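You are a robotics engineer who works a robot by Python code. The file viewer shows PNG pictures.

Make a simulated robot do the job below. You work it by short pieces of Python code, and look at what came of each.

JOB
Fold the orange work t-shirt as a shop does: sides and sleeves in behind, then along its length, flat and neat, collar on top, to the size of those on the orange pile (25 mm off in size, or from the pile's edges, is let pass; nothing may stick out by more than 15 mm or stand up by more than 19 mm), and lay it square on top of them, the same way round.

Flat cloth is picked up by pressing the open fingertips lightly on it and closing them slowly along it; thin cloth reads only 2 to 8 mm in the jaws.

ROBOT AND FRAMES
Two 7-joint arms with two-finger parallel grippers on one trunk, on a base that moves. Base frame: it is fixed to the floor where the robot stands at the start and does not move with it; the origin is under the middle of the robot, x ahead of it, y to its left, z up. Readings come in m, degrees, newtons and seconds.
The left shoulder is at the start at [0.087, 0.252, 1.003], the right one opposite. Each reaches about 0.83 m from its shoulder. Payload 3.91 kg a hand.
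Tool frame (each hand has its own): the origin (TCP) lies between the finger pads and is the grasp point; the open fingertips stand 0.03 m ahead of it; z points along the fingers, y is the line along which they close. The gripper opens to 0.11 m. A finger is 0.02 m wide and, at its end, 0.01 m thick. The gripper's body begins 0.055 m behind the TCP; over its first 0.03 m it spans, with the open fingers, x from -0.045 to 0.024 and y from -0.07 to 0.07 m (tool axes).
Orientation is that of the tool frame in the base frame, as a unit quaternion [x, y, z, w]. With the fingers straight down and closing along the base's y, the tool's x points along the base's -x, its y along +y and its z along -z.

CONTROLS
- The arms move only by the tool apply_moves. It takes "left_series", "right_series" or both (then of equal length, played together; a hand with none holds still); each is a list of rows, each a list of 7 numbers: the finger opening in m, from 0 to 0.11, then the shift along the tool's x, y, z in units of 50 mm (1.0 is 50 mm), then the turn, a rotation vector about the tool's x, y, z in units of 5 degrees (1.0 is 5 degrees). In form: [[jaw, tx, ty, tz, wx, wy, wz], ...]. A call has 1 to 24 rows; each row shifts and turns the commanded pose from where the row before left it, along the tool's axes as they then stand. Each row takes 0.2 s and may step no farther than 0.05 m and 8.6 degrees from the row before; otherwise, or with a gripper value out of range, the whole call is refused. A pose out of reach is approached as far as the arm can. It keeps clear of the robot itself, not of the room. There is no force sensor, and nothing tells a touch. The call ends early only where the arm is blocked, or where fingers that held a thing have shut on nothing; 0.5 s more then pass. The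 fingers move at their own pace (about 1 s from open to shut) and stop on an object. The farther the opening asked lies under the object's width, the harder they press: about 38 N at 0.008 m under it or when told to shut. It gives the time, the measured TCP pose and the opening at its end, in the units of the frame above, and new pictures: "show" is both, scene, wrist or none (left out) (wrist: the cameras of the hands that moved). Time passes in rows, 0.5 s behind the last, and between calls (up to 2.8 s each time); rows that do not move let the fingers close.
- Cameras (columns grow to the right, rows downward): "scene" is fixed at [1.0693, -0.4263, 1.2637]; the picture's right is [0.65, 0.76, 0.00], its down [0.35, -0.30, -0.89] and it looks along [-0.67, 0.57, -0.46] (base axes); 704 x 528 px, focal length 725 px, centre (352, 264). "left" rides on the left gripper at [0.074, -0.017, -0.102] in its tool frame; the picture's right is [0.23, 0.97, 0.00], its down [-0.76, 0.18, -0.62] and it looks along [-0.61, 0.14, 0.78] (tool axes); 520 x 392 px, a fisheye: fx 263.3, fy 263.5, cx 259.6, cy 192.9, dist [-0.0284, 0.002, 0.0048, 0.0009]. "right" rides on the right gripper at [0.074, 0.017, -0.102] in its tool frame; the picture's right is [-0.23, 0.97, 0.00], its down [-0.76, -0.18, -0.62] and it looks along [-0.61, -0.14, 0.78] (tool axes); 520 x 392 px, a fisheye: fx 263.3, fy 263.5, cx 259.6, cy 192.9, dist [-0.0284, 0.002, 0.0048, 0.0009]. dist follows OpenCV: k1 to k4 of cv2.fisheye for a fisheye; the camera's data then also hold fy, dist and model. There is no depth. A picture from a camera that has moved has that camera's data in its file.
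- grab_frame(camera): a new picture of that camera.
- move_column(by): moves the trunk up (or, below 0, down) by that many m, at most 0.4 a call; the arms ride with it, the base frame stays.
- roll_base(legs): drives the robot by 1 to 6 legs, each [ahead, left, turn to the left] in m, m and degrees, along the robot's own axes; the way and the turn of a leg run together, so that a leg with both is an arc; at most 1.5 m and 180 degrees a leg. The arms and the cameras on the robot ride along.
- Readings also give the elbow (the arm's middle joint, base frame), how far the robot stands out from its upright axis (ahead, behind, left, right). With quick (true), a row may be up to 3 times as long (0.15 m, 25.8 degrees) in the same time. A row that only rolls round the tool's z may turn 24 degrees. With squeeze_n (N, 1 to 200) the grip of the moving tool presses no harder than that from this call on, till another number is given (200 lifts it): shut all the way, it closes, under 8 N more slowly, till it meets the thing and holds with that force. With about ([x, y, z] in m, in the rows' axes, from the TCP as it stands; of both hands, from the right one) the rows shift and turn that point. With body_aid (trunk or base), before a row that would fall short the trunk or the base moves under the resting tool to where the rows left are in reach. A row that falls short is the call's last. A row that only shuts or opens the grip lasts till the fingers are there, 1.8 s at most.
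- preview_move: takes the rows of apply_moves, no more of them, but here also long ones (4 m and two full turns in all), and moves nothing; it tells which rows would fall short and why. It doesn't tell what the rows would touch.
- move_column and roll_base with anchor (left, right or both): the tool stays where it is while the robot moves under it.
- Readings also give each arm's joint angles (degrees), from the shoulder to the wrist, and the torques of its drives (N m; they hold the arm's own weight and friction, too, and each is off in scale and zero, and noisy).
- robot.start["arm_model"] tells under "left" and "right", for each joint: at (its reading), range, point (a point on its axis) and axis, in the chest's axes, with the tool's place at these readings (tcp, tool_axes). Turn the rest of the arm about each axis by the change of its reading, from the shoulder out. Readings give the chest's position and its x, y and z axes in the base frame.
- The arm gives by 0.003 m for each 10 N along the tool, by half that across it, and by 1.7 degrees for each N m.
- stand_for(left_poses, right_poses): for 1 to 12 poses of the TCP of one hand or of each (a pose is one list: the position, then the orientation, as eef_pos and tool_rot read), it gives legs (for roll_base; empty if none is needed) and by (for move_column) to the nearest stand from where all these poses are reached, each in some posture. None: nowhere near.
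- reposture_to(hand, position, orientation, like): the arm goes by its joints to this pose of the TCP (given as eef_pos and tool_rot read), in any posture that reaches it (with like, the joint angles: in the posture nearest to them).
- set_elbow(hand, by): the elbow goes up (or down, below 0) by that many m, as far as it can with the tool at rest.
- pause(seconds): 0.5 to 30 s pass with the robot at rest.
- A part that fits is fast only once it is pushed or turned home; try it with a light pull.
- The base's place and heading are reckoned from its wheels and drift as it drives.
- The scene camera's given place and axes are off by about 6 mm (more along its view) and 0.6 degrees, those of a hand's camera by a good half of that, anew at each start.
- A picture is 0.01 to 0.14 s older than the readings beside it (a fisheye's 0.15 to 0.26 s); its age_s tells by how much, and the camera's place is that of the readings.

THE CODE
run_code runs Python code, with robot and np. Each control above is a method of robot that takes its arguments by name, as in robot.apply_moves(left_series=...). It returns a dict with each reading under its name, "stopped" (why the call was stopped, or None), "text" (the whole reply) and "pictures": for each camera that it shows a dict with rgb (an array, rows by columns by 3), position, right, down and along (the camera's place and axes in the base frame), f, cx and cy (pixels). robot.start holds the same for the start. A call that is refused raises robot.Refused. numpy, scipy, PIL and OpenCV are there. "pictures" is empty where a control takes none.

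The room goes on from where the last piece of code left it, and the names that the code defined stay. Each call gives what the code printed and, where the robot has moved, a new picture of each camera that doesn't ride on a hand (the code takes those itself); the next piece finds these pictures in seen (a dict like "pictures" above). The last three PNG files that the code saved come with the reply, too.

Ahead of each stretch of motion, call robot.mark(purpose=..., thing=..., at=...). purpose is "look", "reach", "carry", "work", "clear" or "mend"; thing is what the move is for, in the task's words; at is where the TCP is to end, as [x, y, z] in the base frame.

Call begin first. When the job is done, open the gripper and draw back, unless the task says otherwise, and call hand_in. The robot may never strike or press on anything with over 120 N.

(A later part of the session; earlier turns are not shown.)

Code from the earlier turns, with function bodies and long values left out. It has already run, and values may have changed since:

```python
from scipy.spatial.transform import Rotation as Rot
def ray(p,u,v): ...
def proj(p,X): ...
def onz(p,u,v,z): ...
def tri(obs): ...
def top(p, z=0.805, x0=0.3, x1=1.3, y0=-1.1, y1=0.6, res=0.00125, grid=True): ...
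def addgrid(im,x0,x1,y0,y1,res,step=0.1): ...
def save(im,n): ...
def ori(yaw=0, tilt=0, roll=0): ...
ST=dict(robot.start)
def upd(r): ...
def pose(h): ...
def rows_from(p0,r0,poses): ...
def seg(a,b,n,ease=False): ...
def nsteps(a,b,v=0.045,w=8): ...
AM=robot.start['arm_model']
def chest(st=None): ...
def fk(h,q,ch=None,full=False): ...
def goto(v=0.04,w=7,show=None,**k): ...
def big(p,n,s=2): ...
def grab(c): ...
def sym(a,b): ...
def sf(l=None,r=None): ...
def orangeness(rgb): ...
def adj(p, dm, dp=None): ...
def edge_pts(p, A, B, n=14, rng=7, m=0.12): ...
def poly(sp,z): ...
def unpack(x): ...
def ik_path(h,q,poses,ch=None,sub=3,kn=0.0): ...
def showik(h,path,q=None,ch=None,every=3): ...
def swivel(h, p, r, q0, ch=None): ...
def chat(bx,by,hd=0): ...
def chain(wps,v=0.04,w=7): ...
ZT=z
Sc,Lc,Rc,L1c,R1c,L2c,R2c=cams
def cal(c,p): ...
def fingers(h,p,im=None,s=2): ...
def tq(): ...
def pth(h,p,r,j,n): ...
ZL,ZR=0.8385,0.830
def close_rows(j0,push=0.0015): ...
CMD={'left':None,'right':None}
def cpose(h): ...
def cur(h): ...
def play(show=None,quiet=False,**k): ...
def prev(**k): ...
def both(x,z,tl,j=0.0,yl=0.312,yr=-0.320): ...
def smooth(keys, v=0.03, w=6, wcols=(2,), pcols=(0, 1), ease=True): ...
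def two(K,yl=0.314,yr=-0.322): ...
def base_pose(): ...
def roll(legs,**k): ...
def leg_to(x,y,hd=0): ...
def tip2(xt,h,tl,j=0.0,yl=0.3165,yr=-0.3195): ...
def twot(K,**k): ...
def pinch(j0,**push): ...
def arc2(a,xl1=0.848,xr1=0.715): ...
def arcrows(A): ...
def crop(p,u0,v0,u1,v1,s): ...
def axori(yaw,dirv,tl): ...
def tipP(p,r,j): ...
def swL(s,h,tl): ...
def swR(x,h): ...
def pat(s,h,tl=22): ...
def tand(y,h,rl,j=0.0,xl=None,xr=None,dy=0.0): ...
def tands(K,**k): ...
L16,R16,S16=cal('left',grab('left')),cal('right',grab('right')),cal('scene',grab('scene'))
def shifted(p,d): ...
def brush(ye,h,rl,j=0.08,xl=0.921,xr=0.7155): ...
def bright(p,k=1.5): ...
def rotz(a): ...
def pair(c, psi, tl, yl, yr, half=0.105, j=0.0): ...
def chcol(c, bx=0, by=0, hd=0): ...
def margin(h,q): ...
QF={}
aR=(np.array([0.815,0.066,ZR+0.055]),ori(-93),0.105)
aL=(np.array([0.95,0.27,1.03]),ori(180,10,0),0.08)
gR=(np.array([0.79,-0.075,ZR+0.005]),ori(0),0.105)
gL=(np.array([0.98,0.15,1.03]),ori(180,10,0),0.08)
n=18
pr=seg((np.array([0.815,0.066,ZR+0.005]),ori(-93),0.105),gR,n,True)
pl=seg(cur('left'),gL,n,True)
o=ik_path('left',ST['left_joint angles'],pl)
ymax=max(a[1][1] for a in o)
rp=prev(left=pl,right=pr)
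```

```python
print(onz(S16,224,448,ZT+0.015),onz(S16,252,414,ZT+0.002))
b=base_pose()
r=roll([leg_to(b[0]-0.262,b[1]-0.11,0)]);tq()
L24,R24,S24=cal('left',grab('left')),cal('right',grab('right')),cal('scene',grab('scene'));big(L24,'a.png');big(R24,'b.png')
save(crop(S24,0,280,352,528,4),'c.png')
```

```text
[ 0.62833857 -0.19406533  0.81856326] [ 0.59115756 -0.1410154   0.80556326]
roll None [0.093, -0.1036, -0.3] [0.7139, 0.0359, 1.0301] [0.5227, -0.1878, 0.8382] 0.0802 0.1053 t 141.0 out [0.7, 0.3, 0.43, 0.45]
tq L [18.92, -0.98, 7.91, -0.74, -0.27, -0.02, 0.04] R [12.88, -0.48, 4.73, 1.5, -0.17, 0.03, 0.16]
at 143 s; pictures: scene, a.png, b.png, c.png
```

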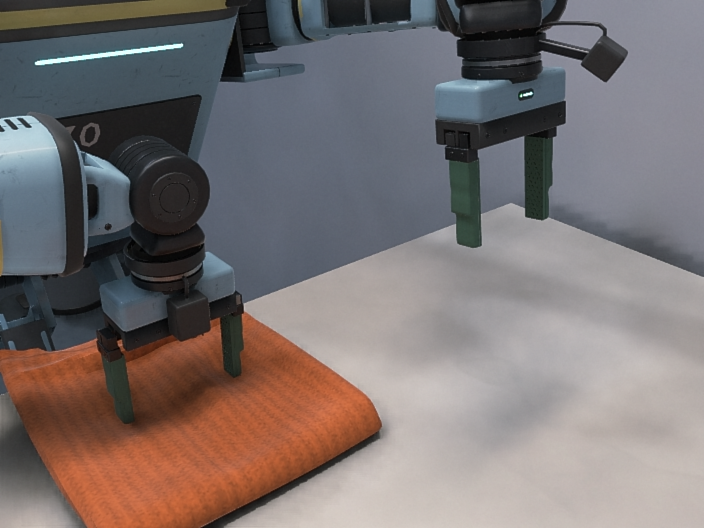

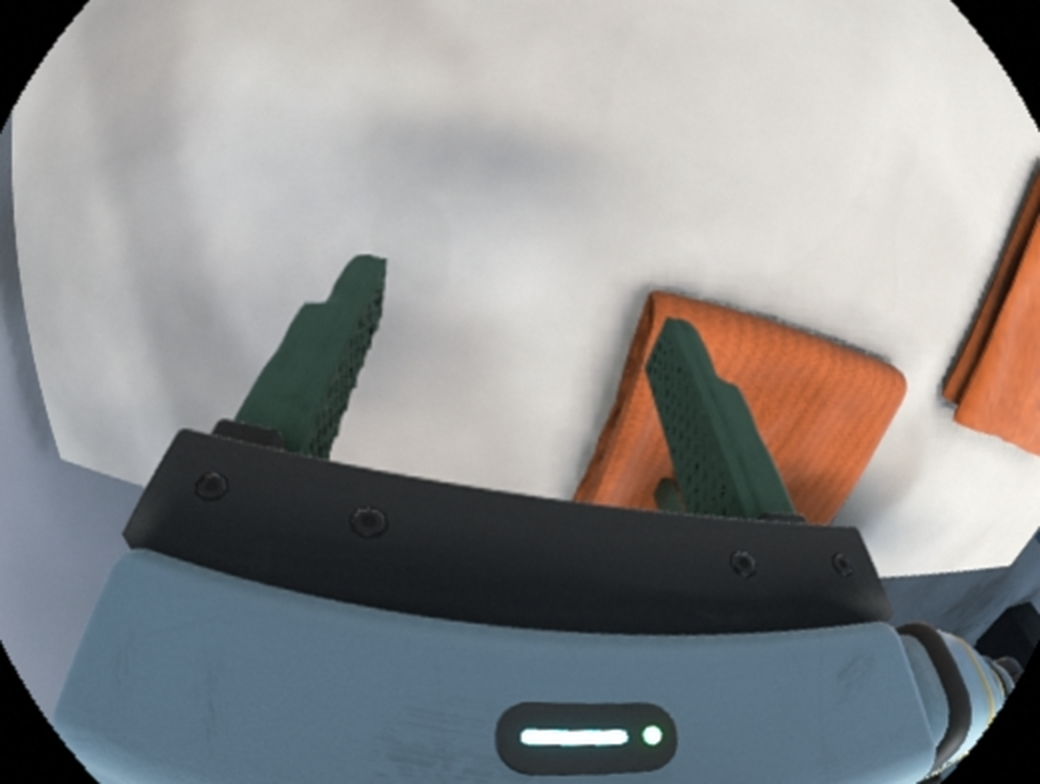

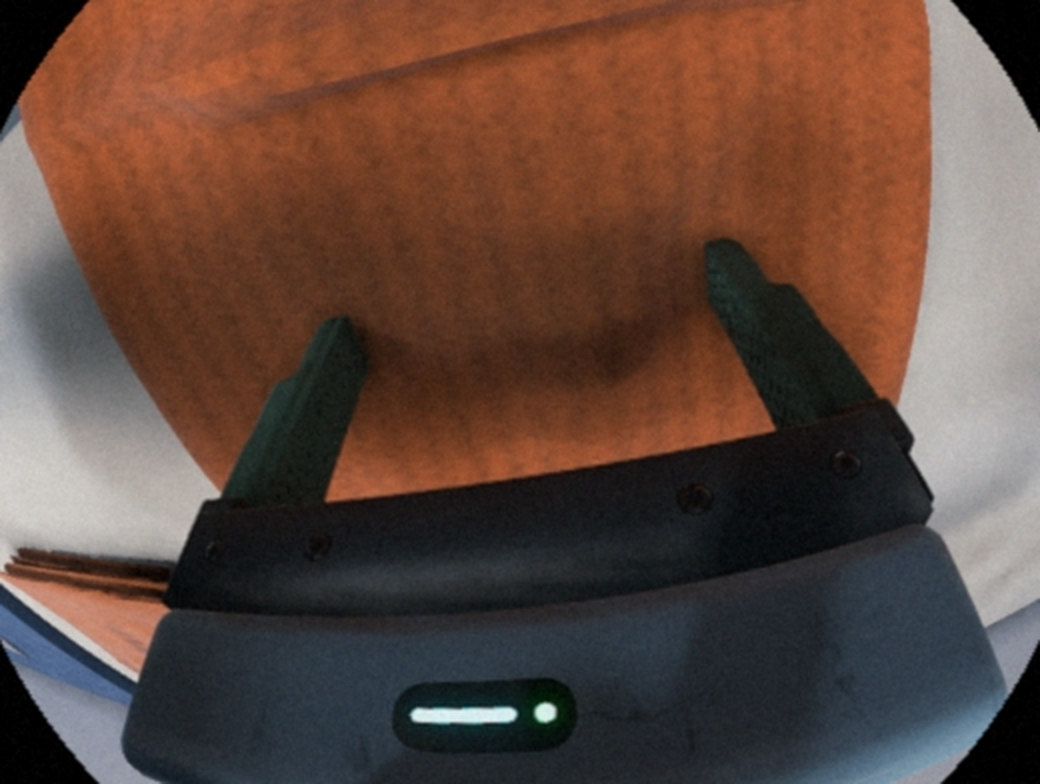

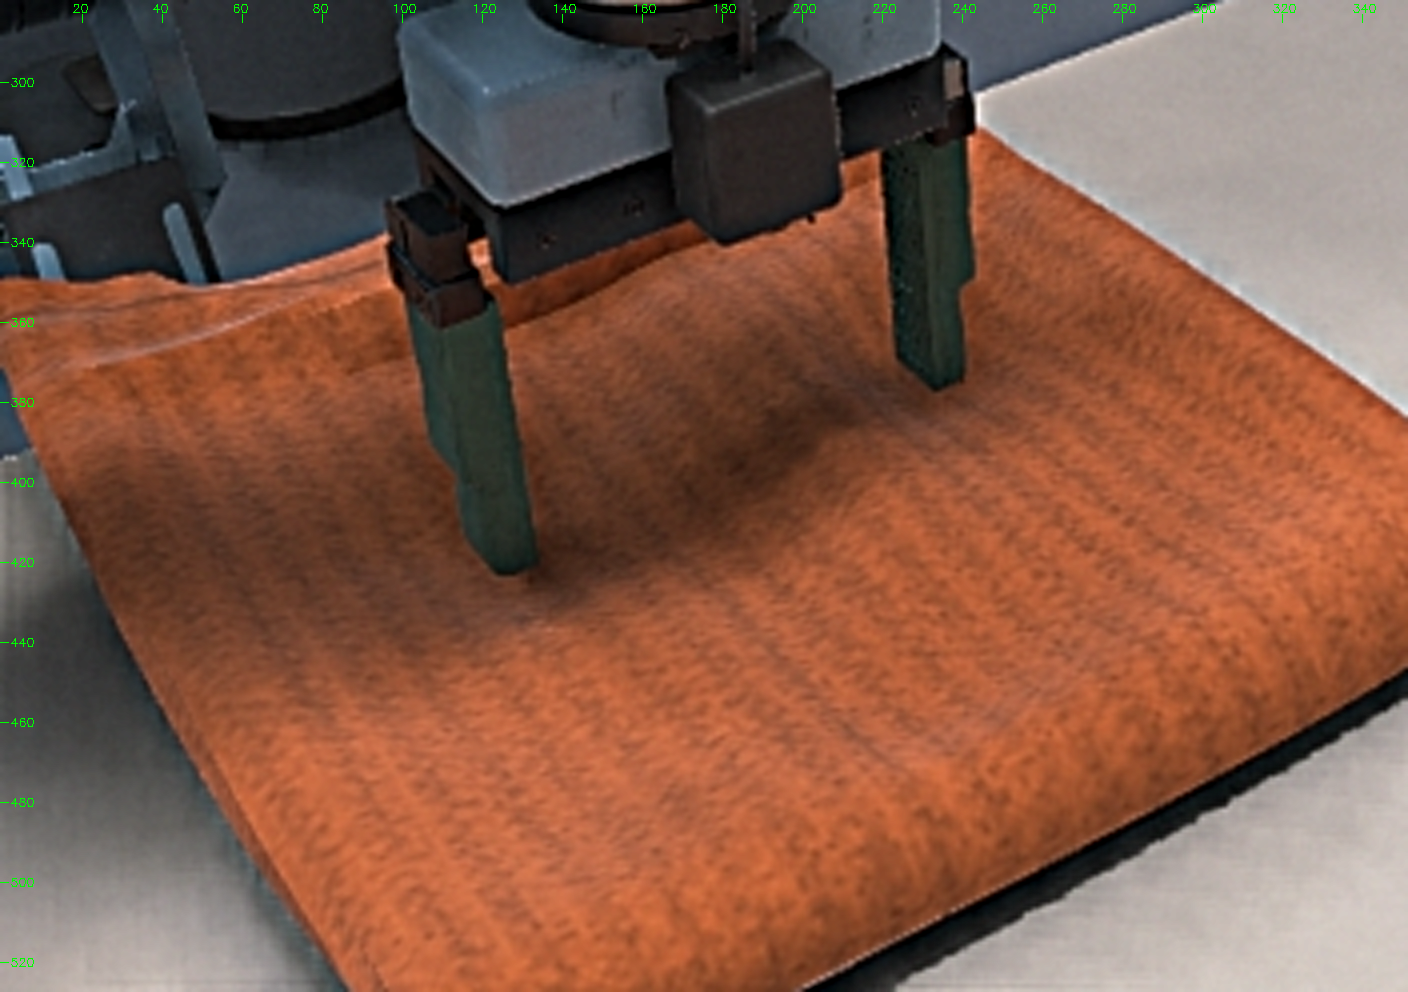

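```python
print('bin',onz(Sc,75,313,0),'table edge',onz(Sc,5,393,ZT-0.002),onz(Sc,250,300,ZT-0.002),'by L',onz(L24,470,286,ZT-0.002))
p,q=pose('right'); CMD['right']=(p+[0,0,-0.0033],ori(0))
pr=[(p+[-0.005,0,-0.003],ori(0),0.105),(p+[-0.010,0,-0.003],ori(0),0.105),(p+[-0.010,0,0.006],ori(0),0.105),(p+[-0.010,0,0.025],ori(0),0.105),(p+[-0.010,-0.01,0.055],ori(0),0.10),(p+[-0.008,-0.035,0.09],ori(0),0.095),(p+[-0.005,-0.065,0.12],ori(0),0.09),(p+[0,-0.09,0.14],ori(0),0.09)]
robot.mark(purpose='clear',thing='folded orange t-shirt, at the table edge',at=list(map(float,pr[-1][0])))
r=play(right=pr)
R25,S25=cal('right',grab('right')),cal('scene',grab('scene'));big(R25,'a.png')
save(np.hstack([top(R25,ZT+0.01,0.28,0.75,-0.42,0.02,0.0007),top(S25,ZT+0.02,0.28,0.75,-0.42,0.02,0.0007)]),'b.png')
b=base_pose();ch=chcol(0.1,-0.19,-0.19,0)
for i,h in enumerate(['left','right']):
    tgt=pair((0.27,-0.19,0.88),0,78,-90,90,half=0.125)[i]
    qf=ik_path(h,QF[h],[tgt],ch)[0][0];q0=np.array(ST[h+'_joint angles']);print(h,q0,qf.round(0))
    for s in np.linspace(0,1,7):
        t,T=fk(h,q0+(qf-q0)*s,ch);print('  ',round(s,2),t.round(3),T[:,2].round(2))
```

```text
bin [-1.04631264  0.19957541  0.        ] table edge [ 0.40326539 -0.31406029  0.80156326] [ 0.40132379 -0.01994602  0.80156326] by L [ 0.39769577 -0.70959327  0.80156326]
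right at [ 0.5215 -0.279   0.9815] err mm [-1.2 -1.2  3.3] rot err 0.6 open 0.0904 q [128.8, 44.5, -86.5, 119.8, -79.9, 95.1, -103.8] elbow [0.4158, -0.5679, 1.138]
t 145.4 chest [0.1467, -0.1025, 1.1069] []
left [130.4  24.5 -85.4  76.  -90.7  94.7  51.4] [ 54.  21. -71. 113. -55. -84. -11.]
   0.0 [ 0.429 -0.048  1.03 ] [ 0.17 -0.   -0.99]
   0.17 [ 0.414 -0.169  0.954] [ 0.16 -0.5  -0.85]
   0.33 [ 0.38  -0.26   0.935] [ 0.15 -0.86 -0.48]
   0.5 [ 0.359 -0.295  0.946] [ 0.3  -0.95 -0.03]
   0.67 [ 0.357 -0.271  0.944] [ 0.61 -0.75  0.26]
   0.83 [ 0.35  -0.202  0.9  ] [ 0.91 -0.35  0.23]
   1.0 [ 0.299 -0.117  0.819] [ 0.99  0.13 -0.08]
right [ 128.8   44.5  -86.5  119.8  -79.9   95.1 -103.8] [ 72.  23. -91. 113. -44. -97.   0.]
   0.0 [ 0.238 -0.364  0.981] [ 0.  0. -1.]
   0.17 [ 0.222 -0.244  0.948] [-0.13  0.53 -0.84]
   0.33 [ 0.221 -0.154  0.96 ] [-0.11  0.89 -0.44]
   0.5 [ 0.253 -0.115  0.98 ] [ 0.15  0.99 -0.01]
   0.67 [ 0.303 -0.129  0.967] [0.56 0.8  0.22]
   0.83 [ 0.331 -0.187  0.906] [0.91 0.39 0.16]
   1.0 [ 0.3   -0.263  0.819] [ 0.99 -0.13 -0.08]
at 145 s; pictures: scene, a.png, b.png
```

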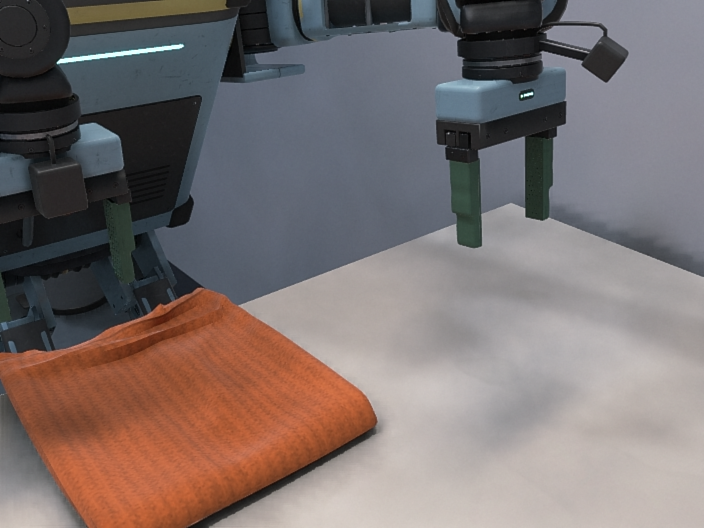

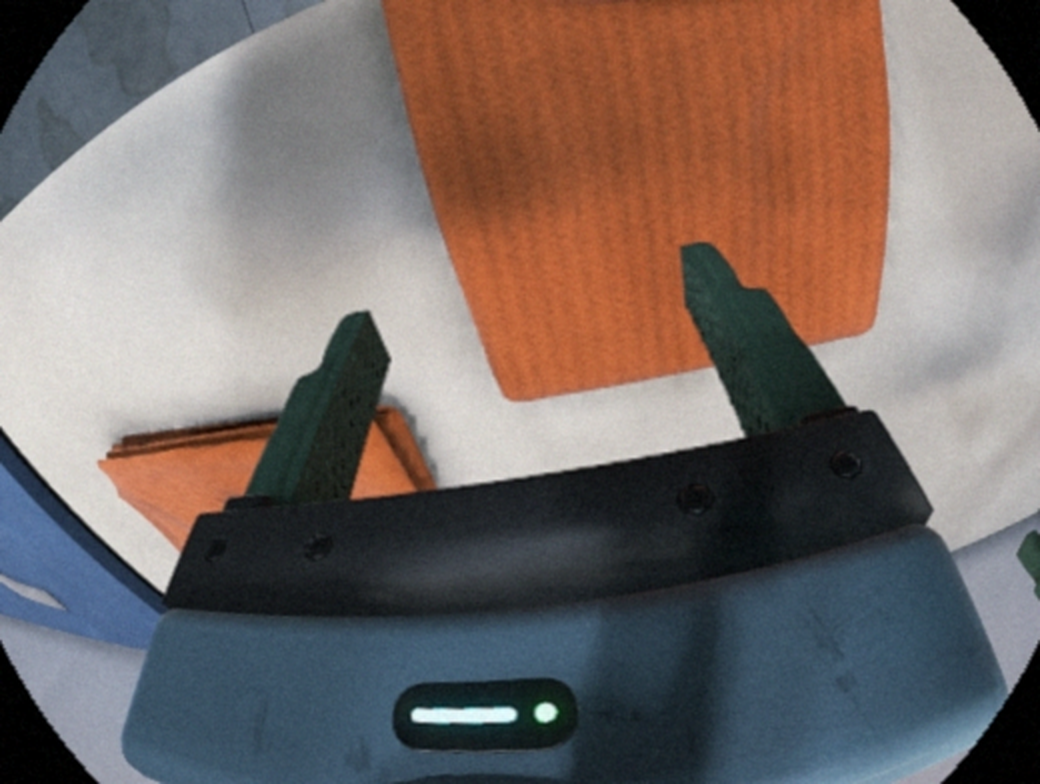

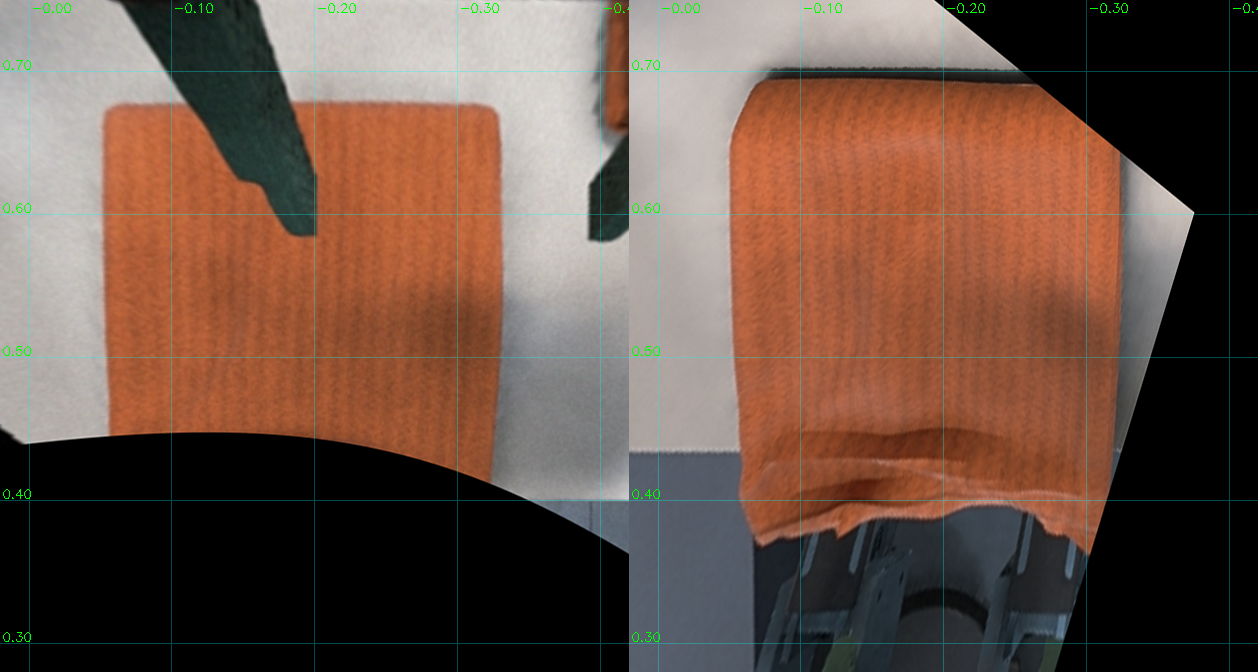

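```python
def ik_path(h,q,poses,ch=None,iters=60):
    q=np.array(q,float); lo,hi=np.array(AM[h]['range']).T; out=[]
    for p,r,*_ in poses:
        for it in range(iters):
            tcp,T,pts,axs=fk(h,q,ch,True)
            e=np.r_[np.asarray(p)-tcp,0.3*(r*Rot.from_matrix(T).inv()).as_rotvec()]
            if np.linalg.norm(e)<3e-4: break
            J=np.array([np.r_[np.cross(a,tcp-pt),0.3*a] for pt,a in zip(pts,axs)]).T
            w=np.ones(7)
            for k in range(3):
                dq=np.degrees(w*(J.T@np.linalg.solve((J*w)@J.T+1e-4*np.eye(6),e)))
                dq*=min(1,3/np.abs(dq).max())
                hit=((q+dq>hi-3)&(dq>0))|((q+dq<lo+3)&(dq<0))
                if not (hit&(w>0)).any(): break
                w[hit]=0
            q=q+dq
        out.append((q.copy(),pts[3],np.linalg.norm(e)))
    return out
ch=chcol(0.1,-0.26,-0.188,0);QT={};TG={}
for i,h in enumerate(['left','right']):
    tgt=pair((0.295,-0.188,0.805),0,80,-90,90,half=0.108)[i];TG[h]=tgt
    o=ik_path(h,QF[h],[tgt],ch)[0];qf=o[0];QT[h]=qf;q0=np.array(ST[h+'_joint angles']);print(h,q0,qf.round(0),o[1].round(3),o[2])
    for s in np.linspace(0,1,7):
        t,T=fk(h,q0+(qf-q0)*s,ch);print('  ',round(s,2),t.round(3),T[:,2].round(2))
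    keys=[(0.295,-0.188,0.805,0,80),(0.395,-0.188,0.81,0,80),(0.43,-0.188,0.95,0,68),(0.45,-0.188,1.14,0,55)]
    K=smooth(keys,v=0.04,w=7,pcols=(0,1,2),wcols=(3,4))
    showik(h,[pair(k[:3],k[3],k[4],-90,90)[i] for k in K],qf,ch,every=4)
```

```text
left [130.4  24.5 -85.4  76.  -90.7  94.7  51.4] [ 80.  33. -94. 115. -32. -85.   7.] [0.035 0.22  0.904] 0.00020111303028414273
   0.0 [ 0.359 -0.046  1.03 ] [ 0.17 -0.   -0.99]
   0.17 [ 0.347 -0.148  0.969] [ 0.17 -0.48 -0.86]
   0.33 [ 0.323 -0.223  0.951] [ 0.17 -0.83 -0.54]
   0.5 [ 0.313 -0.25   0.952] [ 0.33 -0.93 -0.16]
   0.67 [ 0.317 -0.227  0.938] [ 0.61 -0.78  0.08]
   0.83 [ 0.312 -0.164  0.886] [ 0.9  -0.44  0.05]
   1.0 [ 0.265 -0.08   0.81 ] [ 0.98 -0.   -0.17]
left 0 [ 0.291 -0.083  0.81 ] [ 81.  32. -92. 110. -30. -82.   7.] elbow [0.044 0.213 0.908] err 0.0001
left 4 [ 0.388 -0.083  0.873] [ 93.  29. -86. 100. -11. -71.  -0.] elbow [0.084 0.199 0.958] err 0.0
left 8 [ 0.413 -0.083  1.03 ] [111.  27. -75. 100.  25. -79. -20.] elbow [0.117 0.192 1.055] err 0.0002
left 12 [ 0.425 -0.083  1.157] [125.  21. -67.  85.  44. -86. -34.] elbow [0.129 0.159 1.136] err 0.0001
right [ 128.8   44.5  -86.5  119.8  -79.9   95.1 -103.8] [ 80.  33. -93. 115. -32. -85.   7.] [ 0.034 -0.595  0.904] 0.00020358944943940112
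   0.0 [ 0.168 -0.362  0.981] [ 0.  0. -1.]
   0.17 [ 0.15  -0.256  0.951] [-0.14  0.5  -0.85]
   0.33 [ 0.151 -0.177  0.961] [-0.13  0.86 -0.49]
   0.5 [ 0.188 -0.142  0.975] [ 0.12  0.99 -0.11]
   0.67 [ 0.244 -0.157  0.958] [0.52 0.85 0.09]
   0.83 [ 0.281 -0.214  0.896] [0.87 0.49 0.04]
   1.0 [ 0.265 -0.296  0.81 ] [ 0.98  0.   -0.17]
right 0 [ 0.291 -0.293  0.81 ] [ 81.  32. -92. 110. -30. -81.   7.] elbow [ 0.042 -0.588  0.909] err 0.0001
right 4 [ 0.388 -0.293  0.873] [ 93.  29. -86. 100. -11. -71.  -0.] elbow [ 0.082 -0.574  0.958] err 0.0
right 8 [ 0.413 -0.293  1.03 ] [111.  27. -75. 100.  25. -79. -20.] elbow [ 0.115 -0.567  1.056] err 0.0002
right 12 [ 0.425 -0.293  1.157] [125.  21. -67.  85.  45. -86. -34.] elbow [ 0.128 -0.534  1.136] err 0.0001
at 145 s; pictures: none, as the robot has not moved
```

```python
robot.mark(purpose='reach',thing='folded orange t-shirt, both overhanging shoulder corners',at=[0.365,-0.08,0.815])
r=roll([leg_to(-0.29,-0.188,0)])
for i,h in[(1,'right'),(0,'left')]:
    tgt=pair((0.262,-0.188,0.808),0,80,-90,90,half=0.108)[i]
    qf=ik_path(h,QT[h],[tgt])[0][0]
    try:
        r=upd(robot.reposture_to(hand=h,position=list(map(float,tgt[0])),orientation=list(map(float,tgt[1].as_quat())),like=list(map(float,qf))))
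        CMD[h]=None;print(h,r['stopped'],ST[h+'_eef_pos'],ST[h+'_joint angles'],ST[h+'_opening'],ST['t'])
    except robot.Refused as e: print(h,'refused',e);break
L26,R26,S26=cal('left',grab('left')),cal('right',grab('right')),cal('scene',grab('scene'));big(L26,'a.png');big(R26,'b.png')
```

```text
roll None [-0.2916, -0.184, -0.3] [0.3289, -0.0452, 1.0303] [0.1377, -0.3603, 0.9813] 0.0802 0.0904 t 148.2 out [0.7, 0.3, 0.43, 0.53]
right None [0.2319, -0.2959, 0.813] [76.1, 33.3, -89.4, 115.7, -33.7, -83.5, 3.7] 0.0904 153.5
left None [0.2328, -0.0798, 0.8124] [76.1, 32.8, -89.5, 115.3, -34.1, -83.6, 4.0] 0.0802 158.7
at 159 s; pictures: scene, a.png, b.png
```

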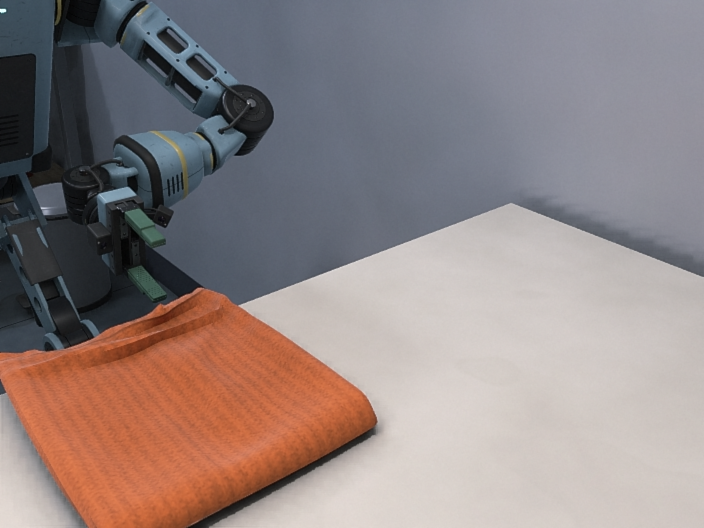

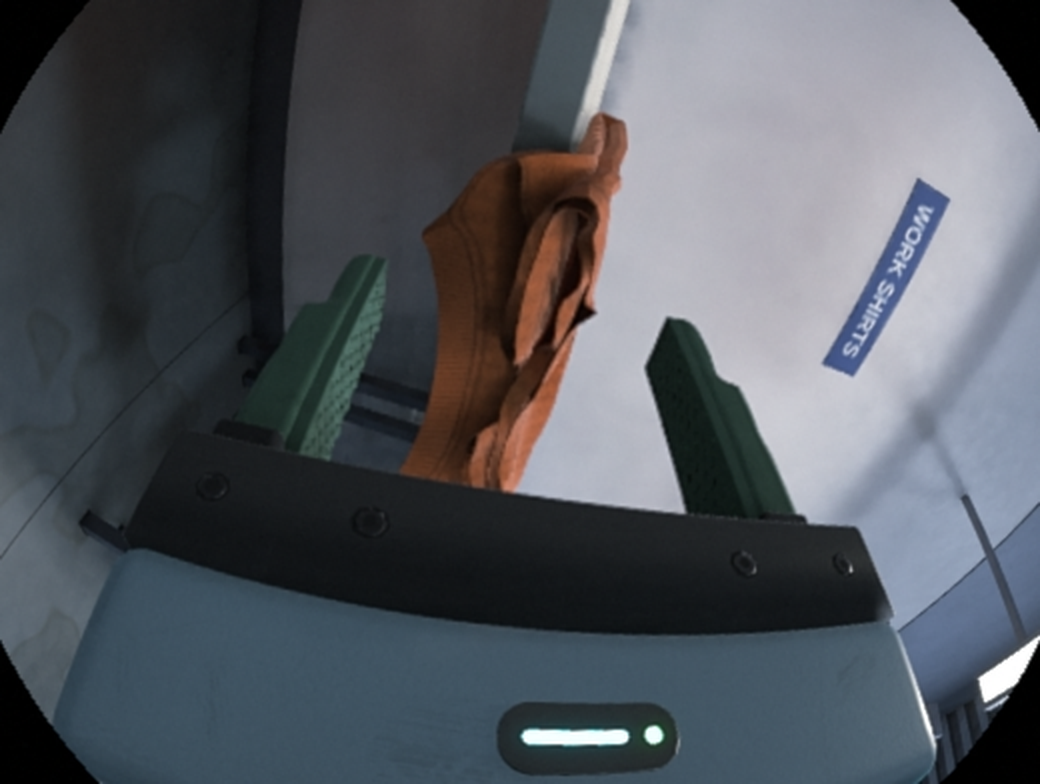

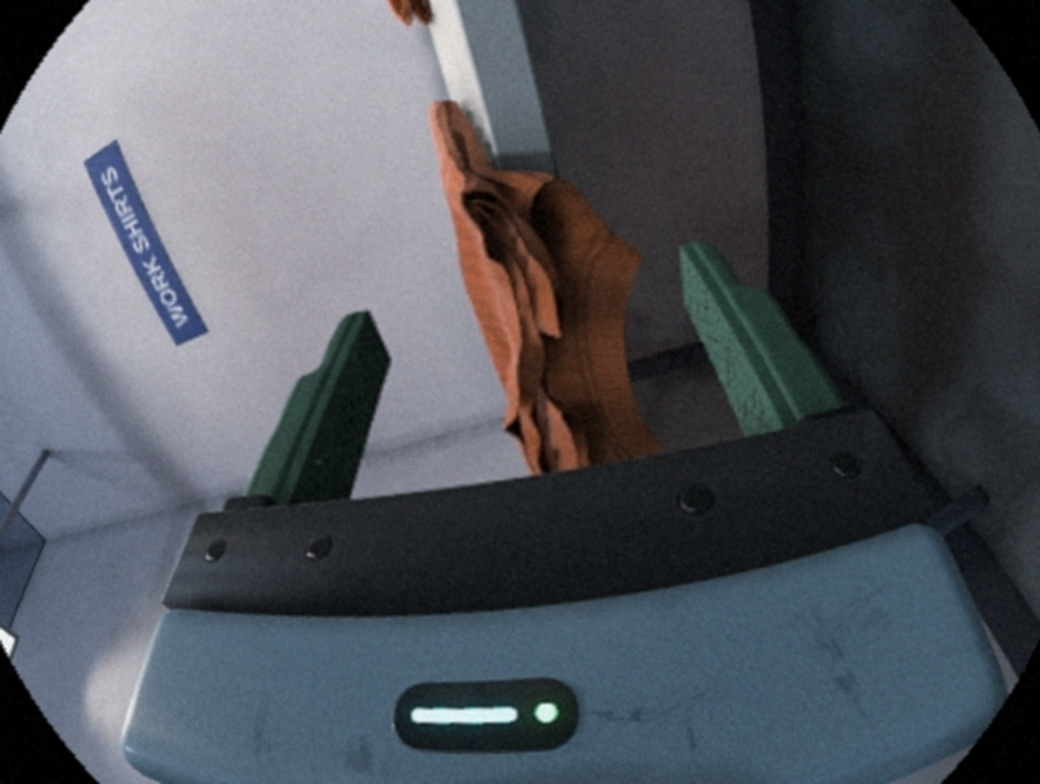

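```python
def ony(p,u,v,y): d=ray(p,u,v); return (p['position']+d*(y-p['position'][1])/d[1]).round(4)
def onx(p,u,v,x): d=ray(p,u,v); return (p['position']+d*(x-p['position'][0])/d[0]).round(4)
def rotc(p,u0,v0,u1,v1,s,k): return np.ascontiguousarray(np.rot90(crop(bright(p,1.4),u0,v0,u1,v1,s),k))
save(rotc(L26,190,40,340,260,6,1),'a.png');save(rotc(R26,190,30,350,250,6,-1),'b.png')
print('peak',tri([(L26,297,157),(R26,253,213)]))
print('L neck',ony(L26,212,117,-0.1125),'R neck',ony(R26,320,130,-0.2635))
print('L table top/bottom',onx(L26,287,74,0.402),onx(L26,257,72,0.402),'R',onx(R26,247,75,0.402),onx(R26,276,76,0.402))
print(L26['position'],R26['position'])
```

```text
peak (array([ 0.39  , -0.1374,  0.8383]), array([0.0042, 0.0042]))
L neck [ 0.3759 -0.1125  0.7464] R neck [ 0.3265 -0.2635  0.7503]
L table top/bottom [ 0.402  -0.0554  0.8071] [ 0.402  -0.0616  0.7773] R [ 0.402  -0.311   0.7946] [ 0.402  -0.3017  0.7649]
[ 0.13527922 -0.00669506  0.81074519] [ 0.12641487 -0.36954199  0.81622518]
at 159 s; pictures: a.png, b.png
```

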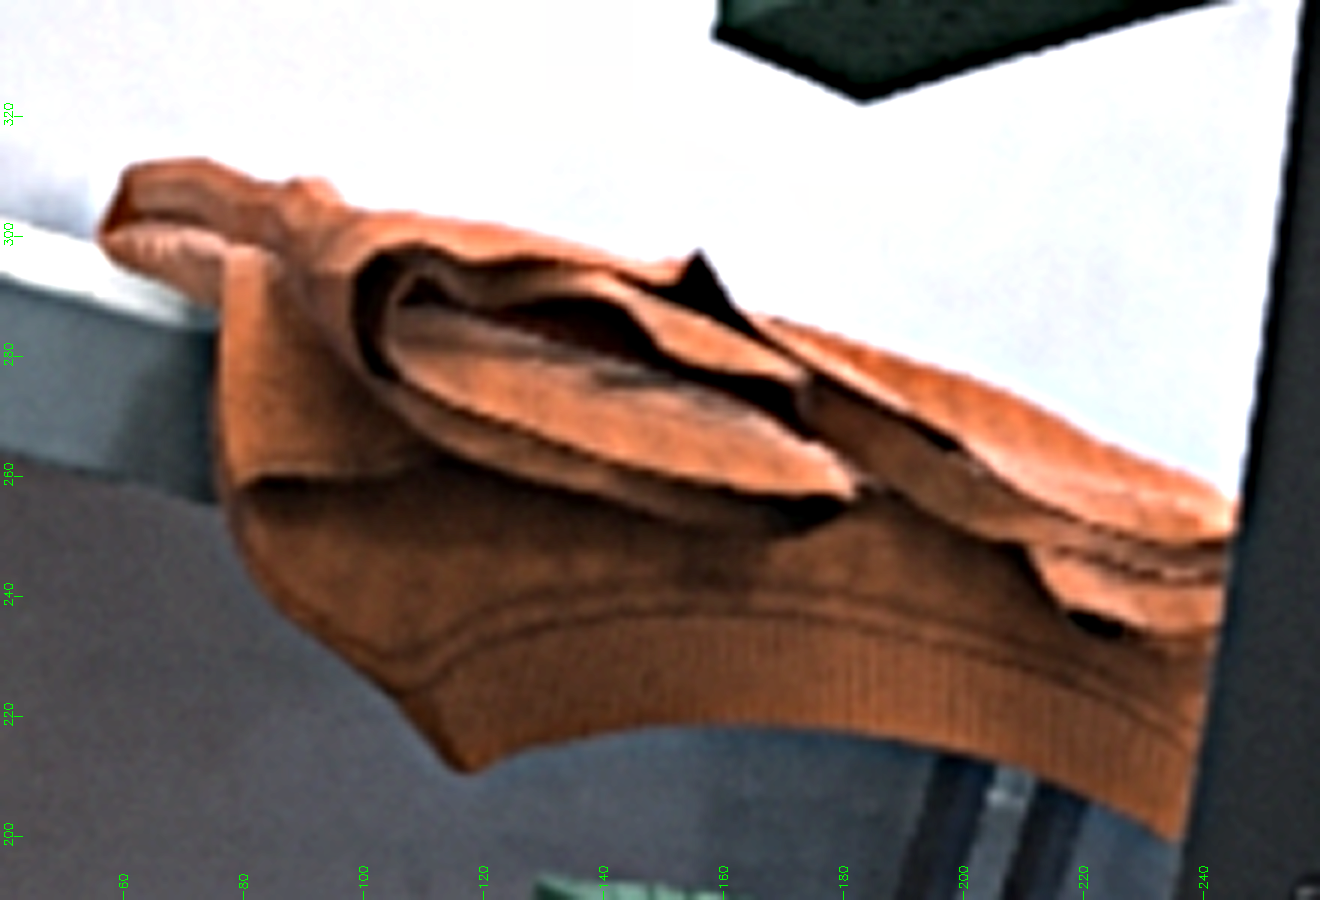

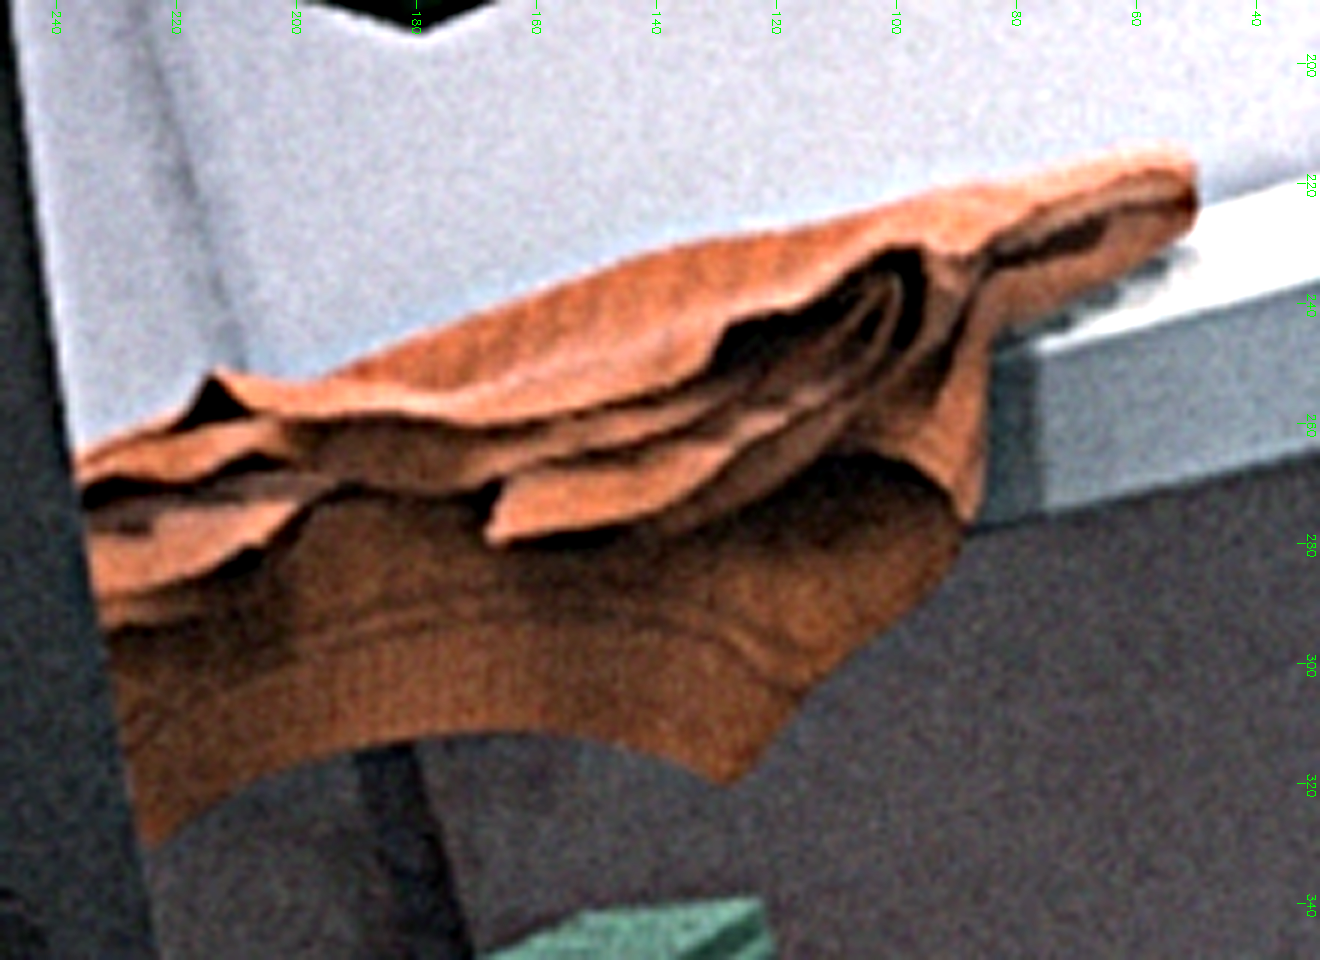

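```python
for nm,p,uv in[('L side at table',L26,(280,75)),('L shoulder corner',L26,(258,79)),('L hem side',L26,(287,97)),('L hem top',L26,(298,108)),('L shoulder mid',L26,(234,93)),('L neck',L26,(212,117)),('R side at table',R26,(250,85)),('R shoulder corner',R26,(277,88)),('R hem side',R26,(240,93)),('R hem top',R26,(230,101)),('R shoulder mid',R26,(296,102)),('R neck',R26,(320,130))]:
    print(nm,[onx(p,*uv,x)[1:] for x in(0.35,0.37,0.39)])
print('scene hem corner L',tri([(S26,202,288),(L26,298,108)]))
print('table edge by R25',onz(R25,0,108,ZT-0.002),onz(R25,150,8,ZT-0.002))
save(fingers('left',S26,s=3)[500:1100,100:900],'a.png')
```

```text
L side at table [array([-0.0484,  0.8026]), array([-0.0522,  0.8018]), array([-0.0561,  0.8011])]
L shoulder corner [array([-0.0566,  0.7861]), array([-0.0613,  0.7838]), array([-0.0659,  0.7815])]
L hem side [array([-0.0651,  0.8131]), array([-0.0706,  0.8133]), array([-0.076 ,  0.8135])]
L hem top [array([-0.0717,  0.8245]), array([-0.0777,  0.8258]), array([-0.0838,  0.8271])]
L shoulder mid [array([-0.0739,  0.7689]), array([-0.0802,  0.765 ]), array([-0.0864,  0.7611])]
L neck [array([-0.1011,  0.7533]), array([-0.1099,  0.748 ]), array([-0.1187,  0.7426])]
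R side at table [array([-0.3125,  0.7985]), array([-0.3074,  0.7969]), array([-0.3023,  0.7953])]
R shoulder corner [array([-0.3034,  0.7761]), array([-0.2975,  0.7725]), array([-0.2916,  0.769 ])]
R hem side [array([-0.308 ,  0.8086]), array([-0.3025,  0.808 ]), array([-0.297 ,  0.8073])]
R hem top [array([-0.3035,  0.8189]), array([-0.2976,  0.8192]), array([-0.2917,  0.8194])]
R shoulder mid [array([-0.2858,  0.7617]), array([-0.2783,  0.7568]), array([-0.2708,  0.7519])]
R neck [array([-0.251 ,  0.7426]), array([-0.2404,  0.736 ]), array([-0.2298,  0.7294])]
scene hem corner L (array([ 0.3806, -0.0773,  0.8277]), array([0.0037, 0.0037]))
table edge by R25 [ 0.39525159 -0.68725611  0.80156326] [ 0.40122082 -0.36962495  0.80156326]
at 159 s; pictures: a.png
```

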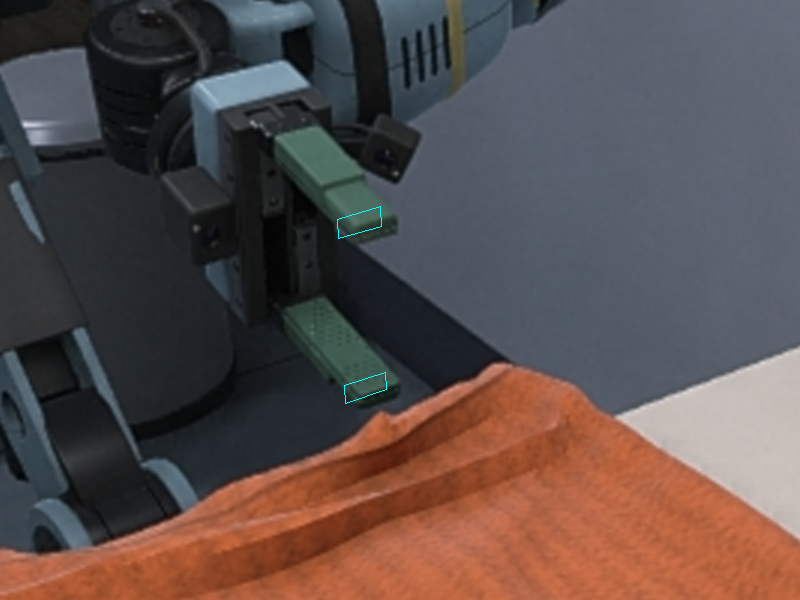

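```python
TOPZ={'left':0.8065,'right':0.796};YF={'left':-0.083,'right':-0.284}
def scoop(x,dz,t,j,real=None):
    out=[]
    for h,yw in[('left',-90),('right',90)]:
        u=np.array([np.cos(np.radians(t)),0,np.sin(np.radians(t))])
        out.append(tipP(np.array([x,YF[h],TOPZ[h]+dz])+u*(j if real is None else real)/2,ori(yw,t),j))
    return out
K=smooth([(0.256,-0.042,80,0.088),(0.30,-0.066,97,0.11),(0.345,-0.070,109,0.11),(0.375,-0.063,113,0.11),(0.388,-0.052,113,0.11)],v=0.022,w=6)
B=[scoop(*k) for k in K];a=dict(left=[b[0] for b in B],right=[b[1] for b in B])
B2=B+[scoop(0.394,-0.02,113,0.06),scoop(0.394,-0.003,113,0.0)]
rp=prev(left=[b[0] for b in B2],right=[b[1] for b in B2])
if 'every row' in rp['text']:
    r=play(**a)
    L27,R27,S27=cal('left',grab('left')),cal('right',grab('right')),cal('scene',grab('scene'))
    save(np.ascontiguousarray(np.rot90(crop(bright(L27,1.2),100,20,400,270,4),1)),'a.png');save(np.ascontiguousarray(np.rot90(crop(bright(R27,1.2),120,20,420,270,4),-1)),'b.png')
```

```text
every row is in reach
left at [ 0.3385 -0.083   0.7942] err mm [-0.4  0.   0.8] rot err 0.4 open 0.1091 q [77.4, 18.3, -93.2, 70.7, -69.0, -78.0, 35.9] elbow [0.0191, 0.142, 0.8758]
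right at [ 0.3385 -0.2839  0.7831] err mm [-0.4  0.1  0.2] rot err 0.3 open 0.1083 q [76.6, 16.2, -93.6, 66.8, -70.4, -78.1, 38.3] elbow [0.0159, -0.502, 0.8711]
t 160.9 chest [-0.2374, -0.1861, 1.1071] []
at 161 s; pictures: scene, a.png, b.png
```

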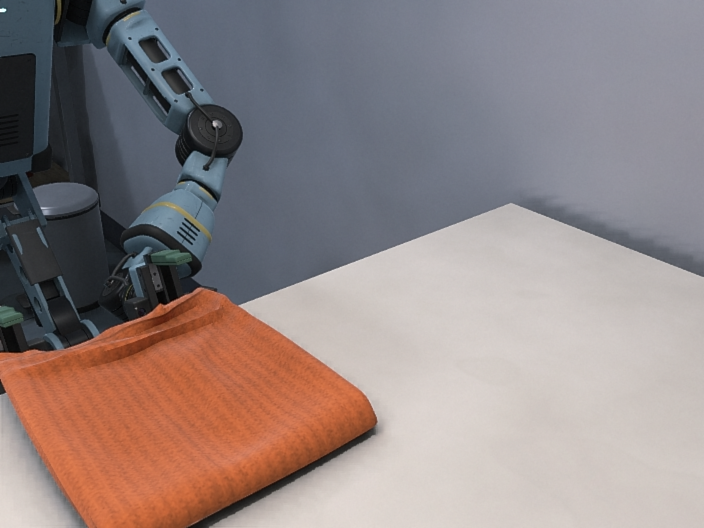

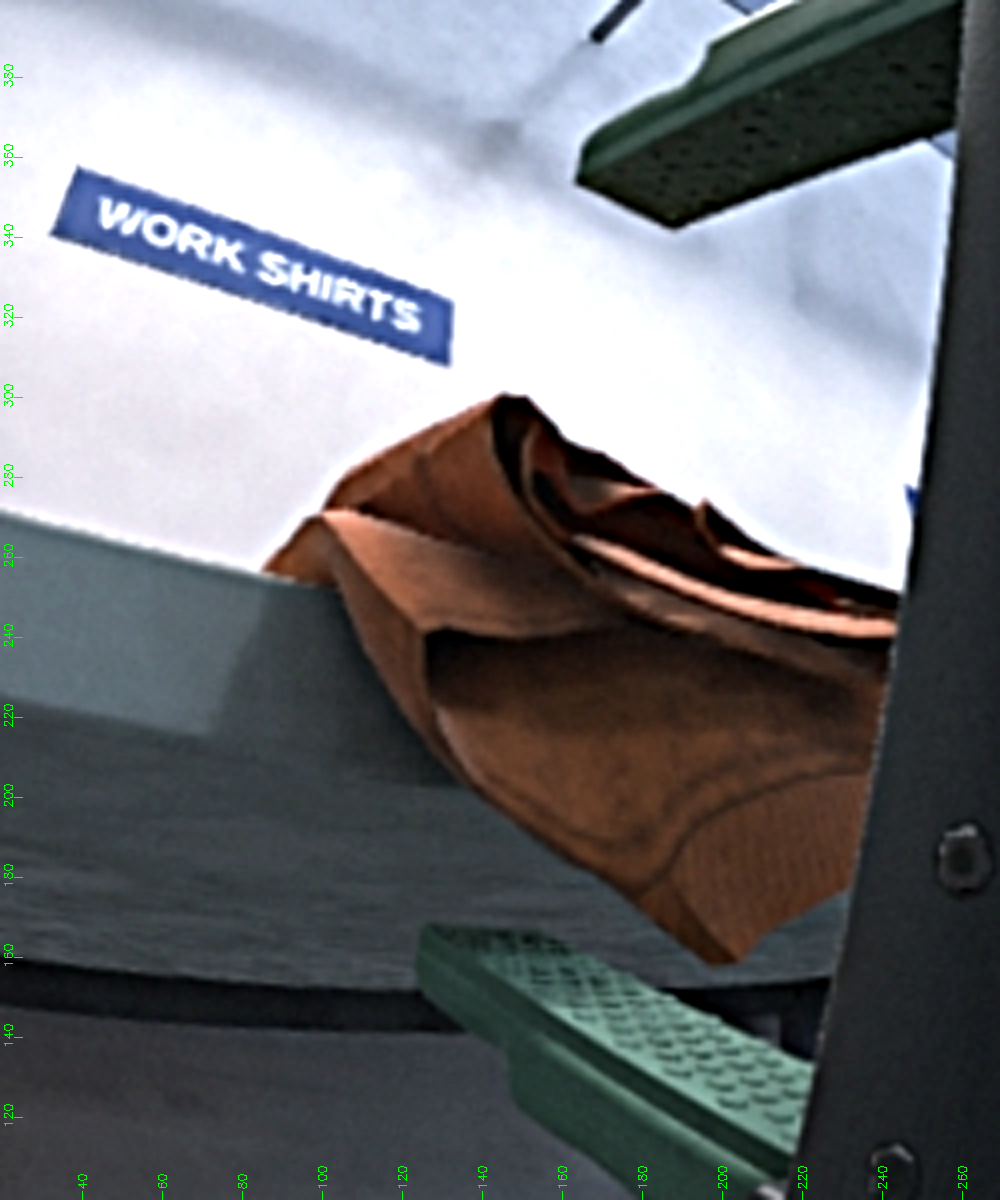

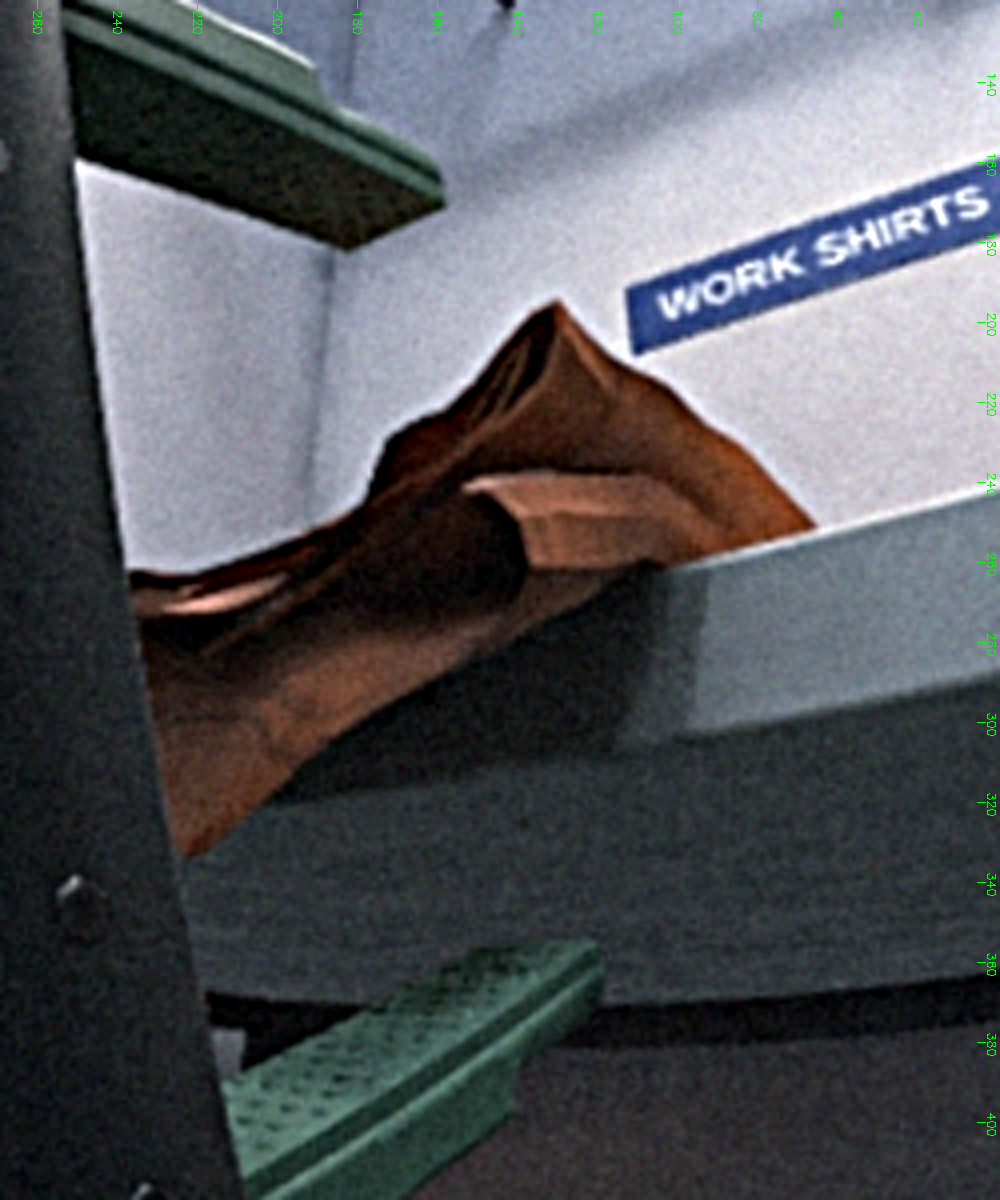

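```python
def line_xz(obs):
    A=[];b=[]
    for p,u,v in obs:
        d=ray(p,u,v);n=np.array([-d[2],d[0]]);n/=np.linalg.norm(n);A.append(n);b.append(n@p['position'][[0,2]])
    return np.linalg.lstsq(np.array(A),np.array(b),rcond=None)[0].round(4)
print('L top edge',line_xz([(L26,288,72),(L27,257,80)]),'bottom',line_xz([(L26,257,70),(L27,215.5,72)]))
print('R top edge',line_xz([(R26,247,72),(R27,259.5,90)]),'bottom',line_xz([(R26,275,72),(R27,302.5,96)]))
print('L neck',tri([(L26,211,117),(L27,158,203)]),'corner',tri([(L26,258,79),(L27,241,126)]),'hem',tri([(L26,297,106),(L27,299,148)]))
print('R neck',tri([(R26,320,128),(R27,334,223)]),'corner',tri([(R26,277,88),(R27,261,138)]),'hem',tri([(R26,231,96),(R27,195,130)]))
print('table face',onx(L27,257,80,0.402),onx(L27,215.5,72,0.402),onx(R27,259.5,90,0.402),onx(R27,302.5,96,0.402))
```

```text
L top edge [0.3968 0.8076] bottom [0.3871 0.7788]
R top edge [0.3836 0.7953] bottom [0.3804 0.769 ]
L neck (array([ 0.3637, -0.107 ,  0.7491]), array([0.0005, 0.0005])) corner (array([ 0.3559, -0.0579,  0.7854]), array([0.0001, 0.0001])) hem (array([ 0.3598, -0.0725,  0.8241]), array([0.0007, 0.0007]))
R neck (array([ 0.3351, -0.2613,  0.7475]), array([0.0004, 0.0004])) corner (array([ 0.3394, -0.3066,  0.778 ]), array([0., 0.])) hem (array([ 0.3435, -0.31  ,  0.8169]), array([0.0005, 0.0005]))
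table face [ 0.402  -0.0477  0.8101] [ 0.402  -0.0451  0.7831] [ 0.402  -0.3085  0.8047] [ 0.402  -0.302   0.7759]
at 161 s; pictures: none, as the robot has not moved
```

```python
s=8
im=fingers('left',S27,s=s);im=fingers('right',S27,im,s=s)
save(np.hstack([im[230*s:310*s,130*s:220*s],im[280*s:360*s,0:70*s]]),'a.png')
for h in['left','right']:
    t,r_=pose(h);o=ST[h+'_opening']/2
    for sg in(-1,1):
        c=np.array([t+r_.apply([a,sg*(o+b),0.03]) for a,b in[(-.01,0),(.01,0),(.01,.01),(-.01,.01)]])
        print(h,c.mean(0).round(4),np.round(proj(S27,c.mean(0)),1))
save(np.hstack([fingers('left',L27,s=3)[250:700,380:1200],fingers('right',R27,s=3)[250:700,400:1220]]),'b.png')
```

```text
left [ 0.3891 -0.0829  0.7507] [203.6 347.4]
left [ 0.3433 -0.0831  0.8607] [177.2 255.3]
right [ 0.343  -0.284   0.8493] [  6.9 318.2]
right [ 0.3892 -0.2835  0.7404] [ 41.6 420.9]
at 161 s; pictures: a.png, b.png
```

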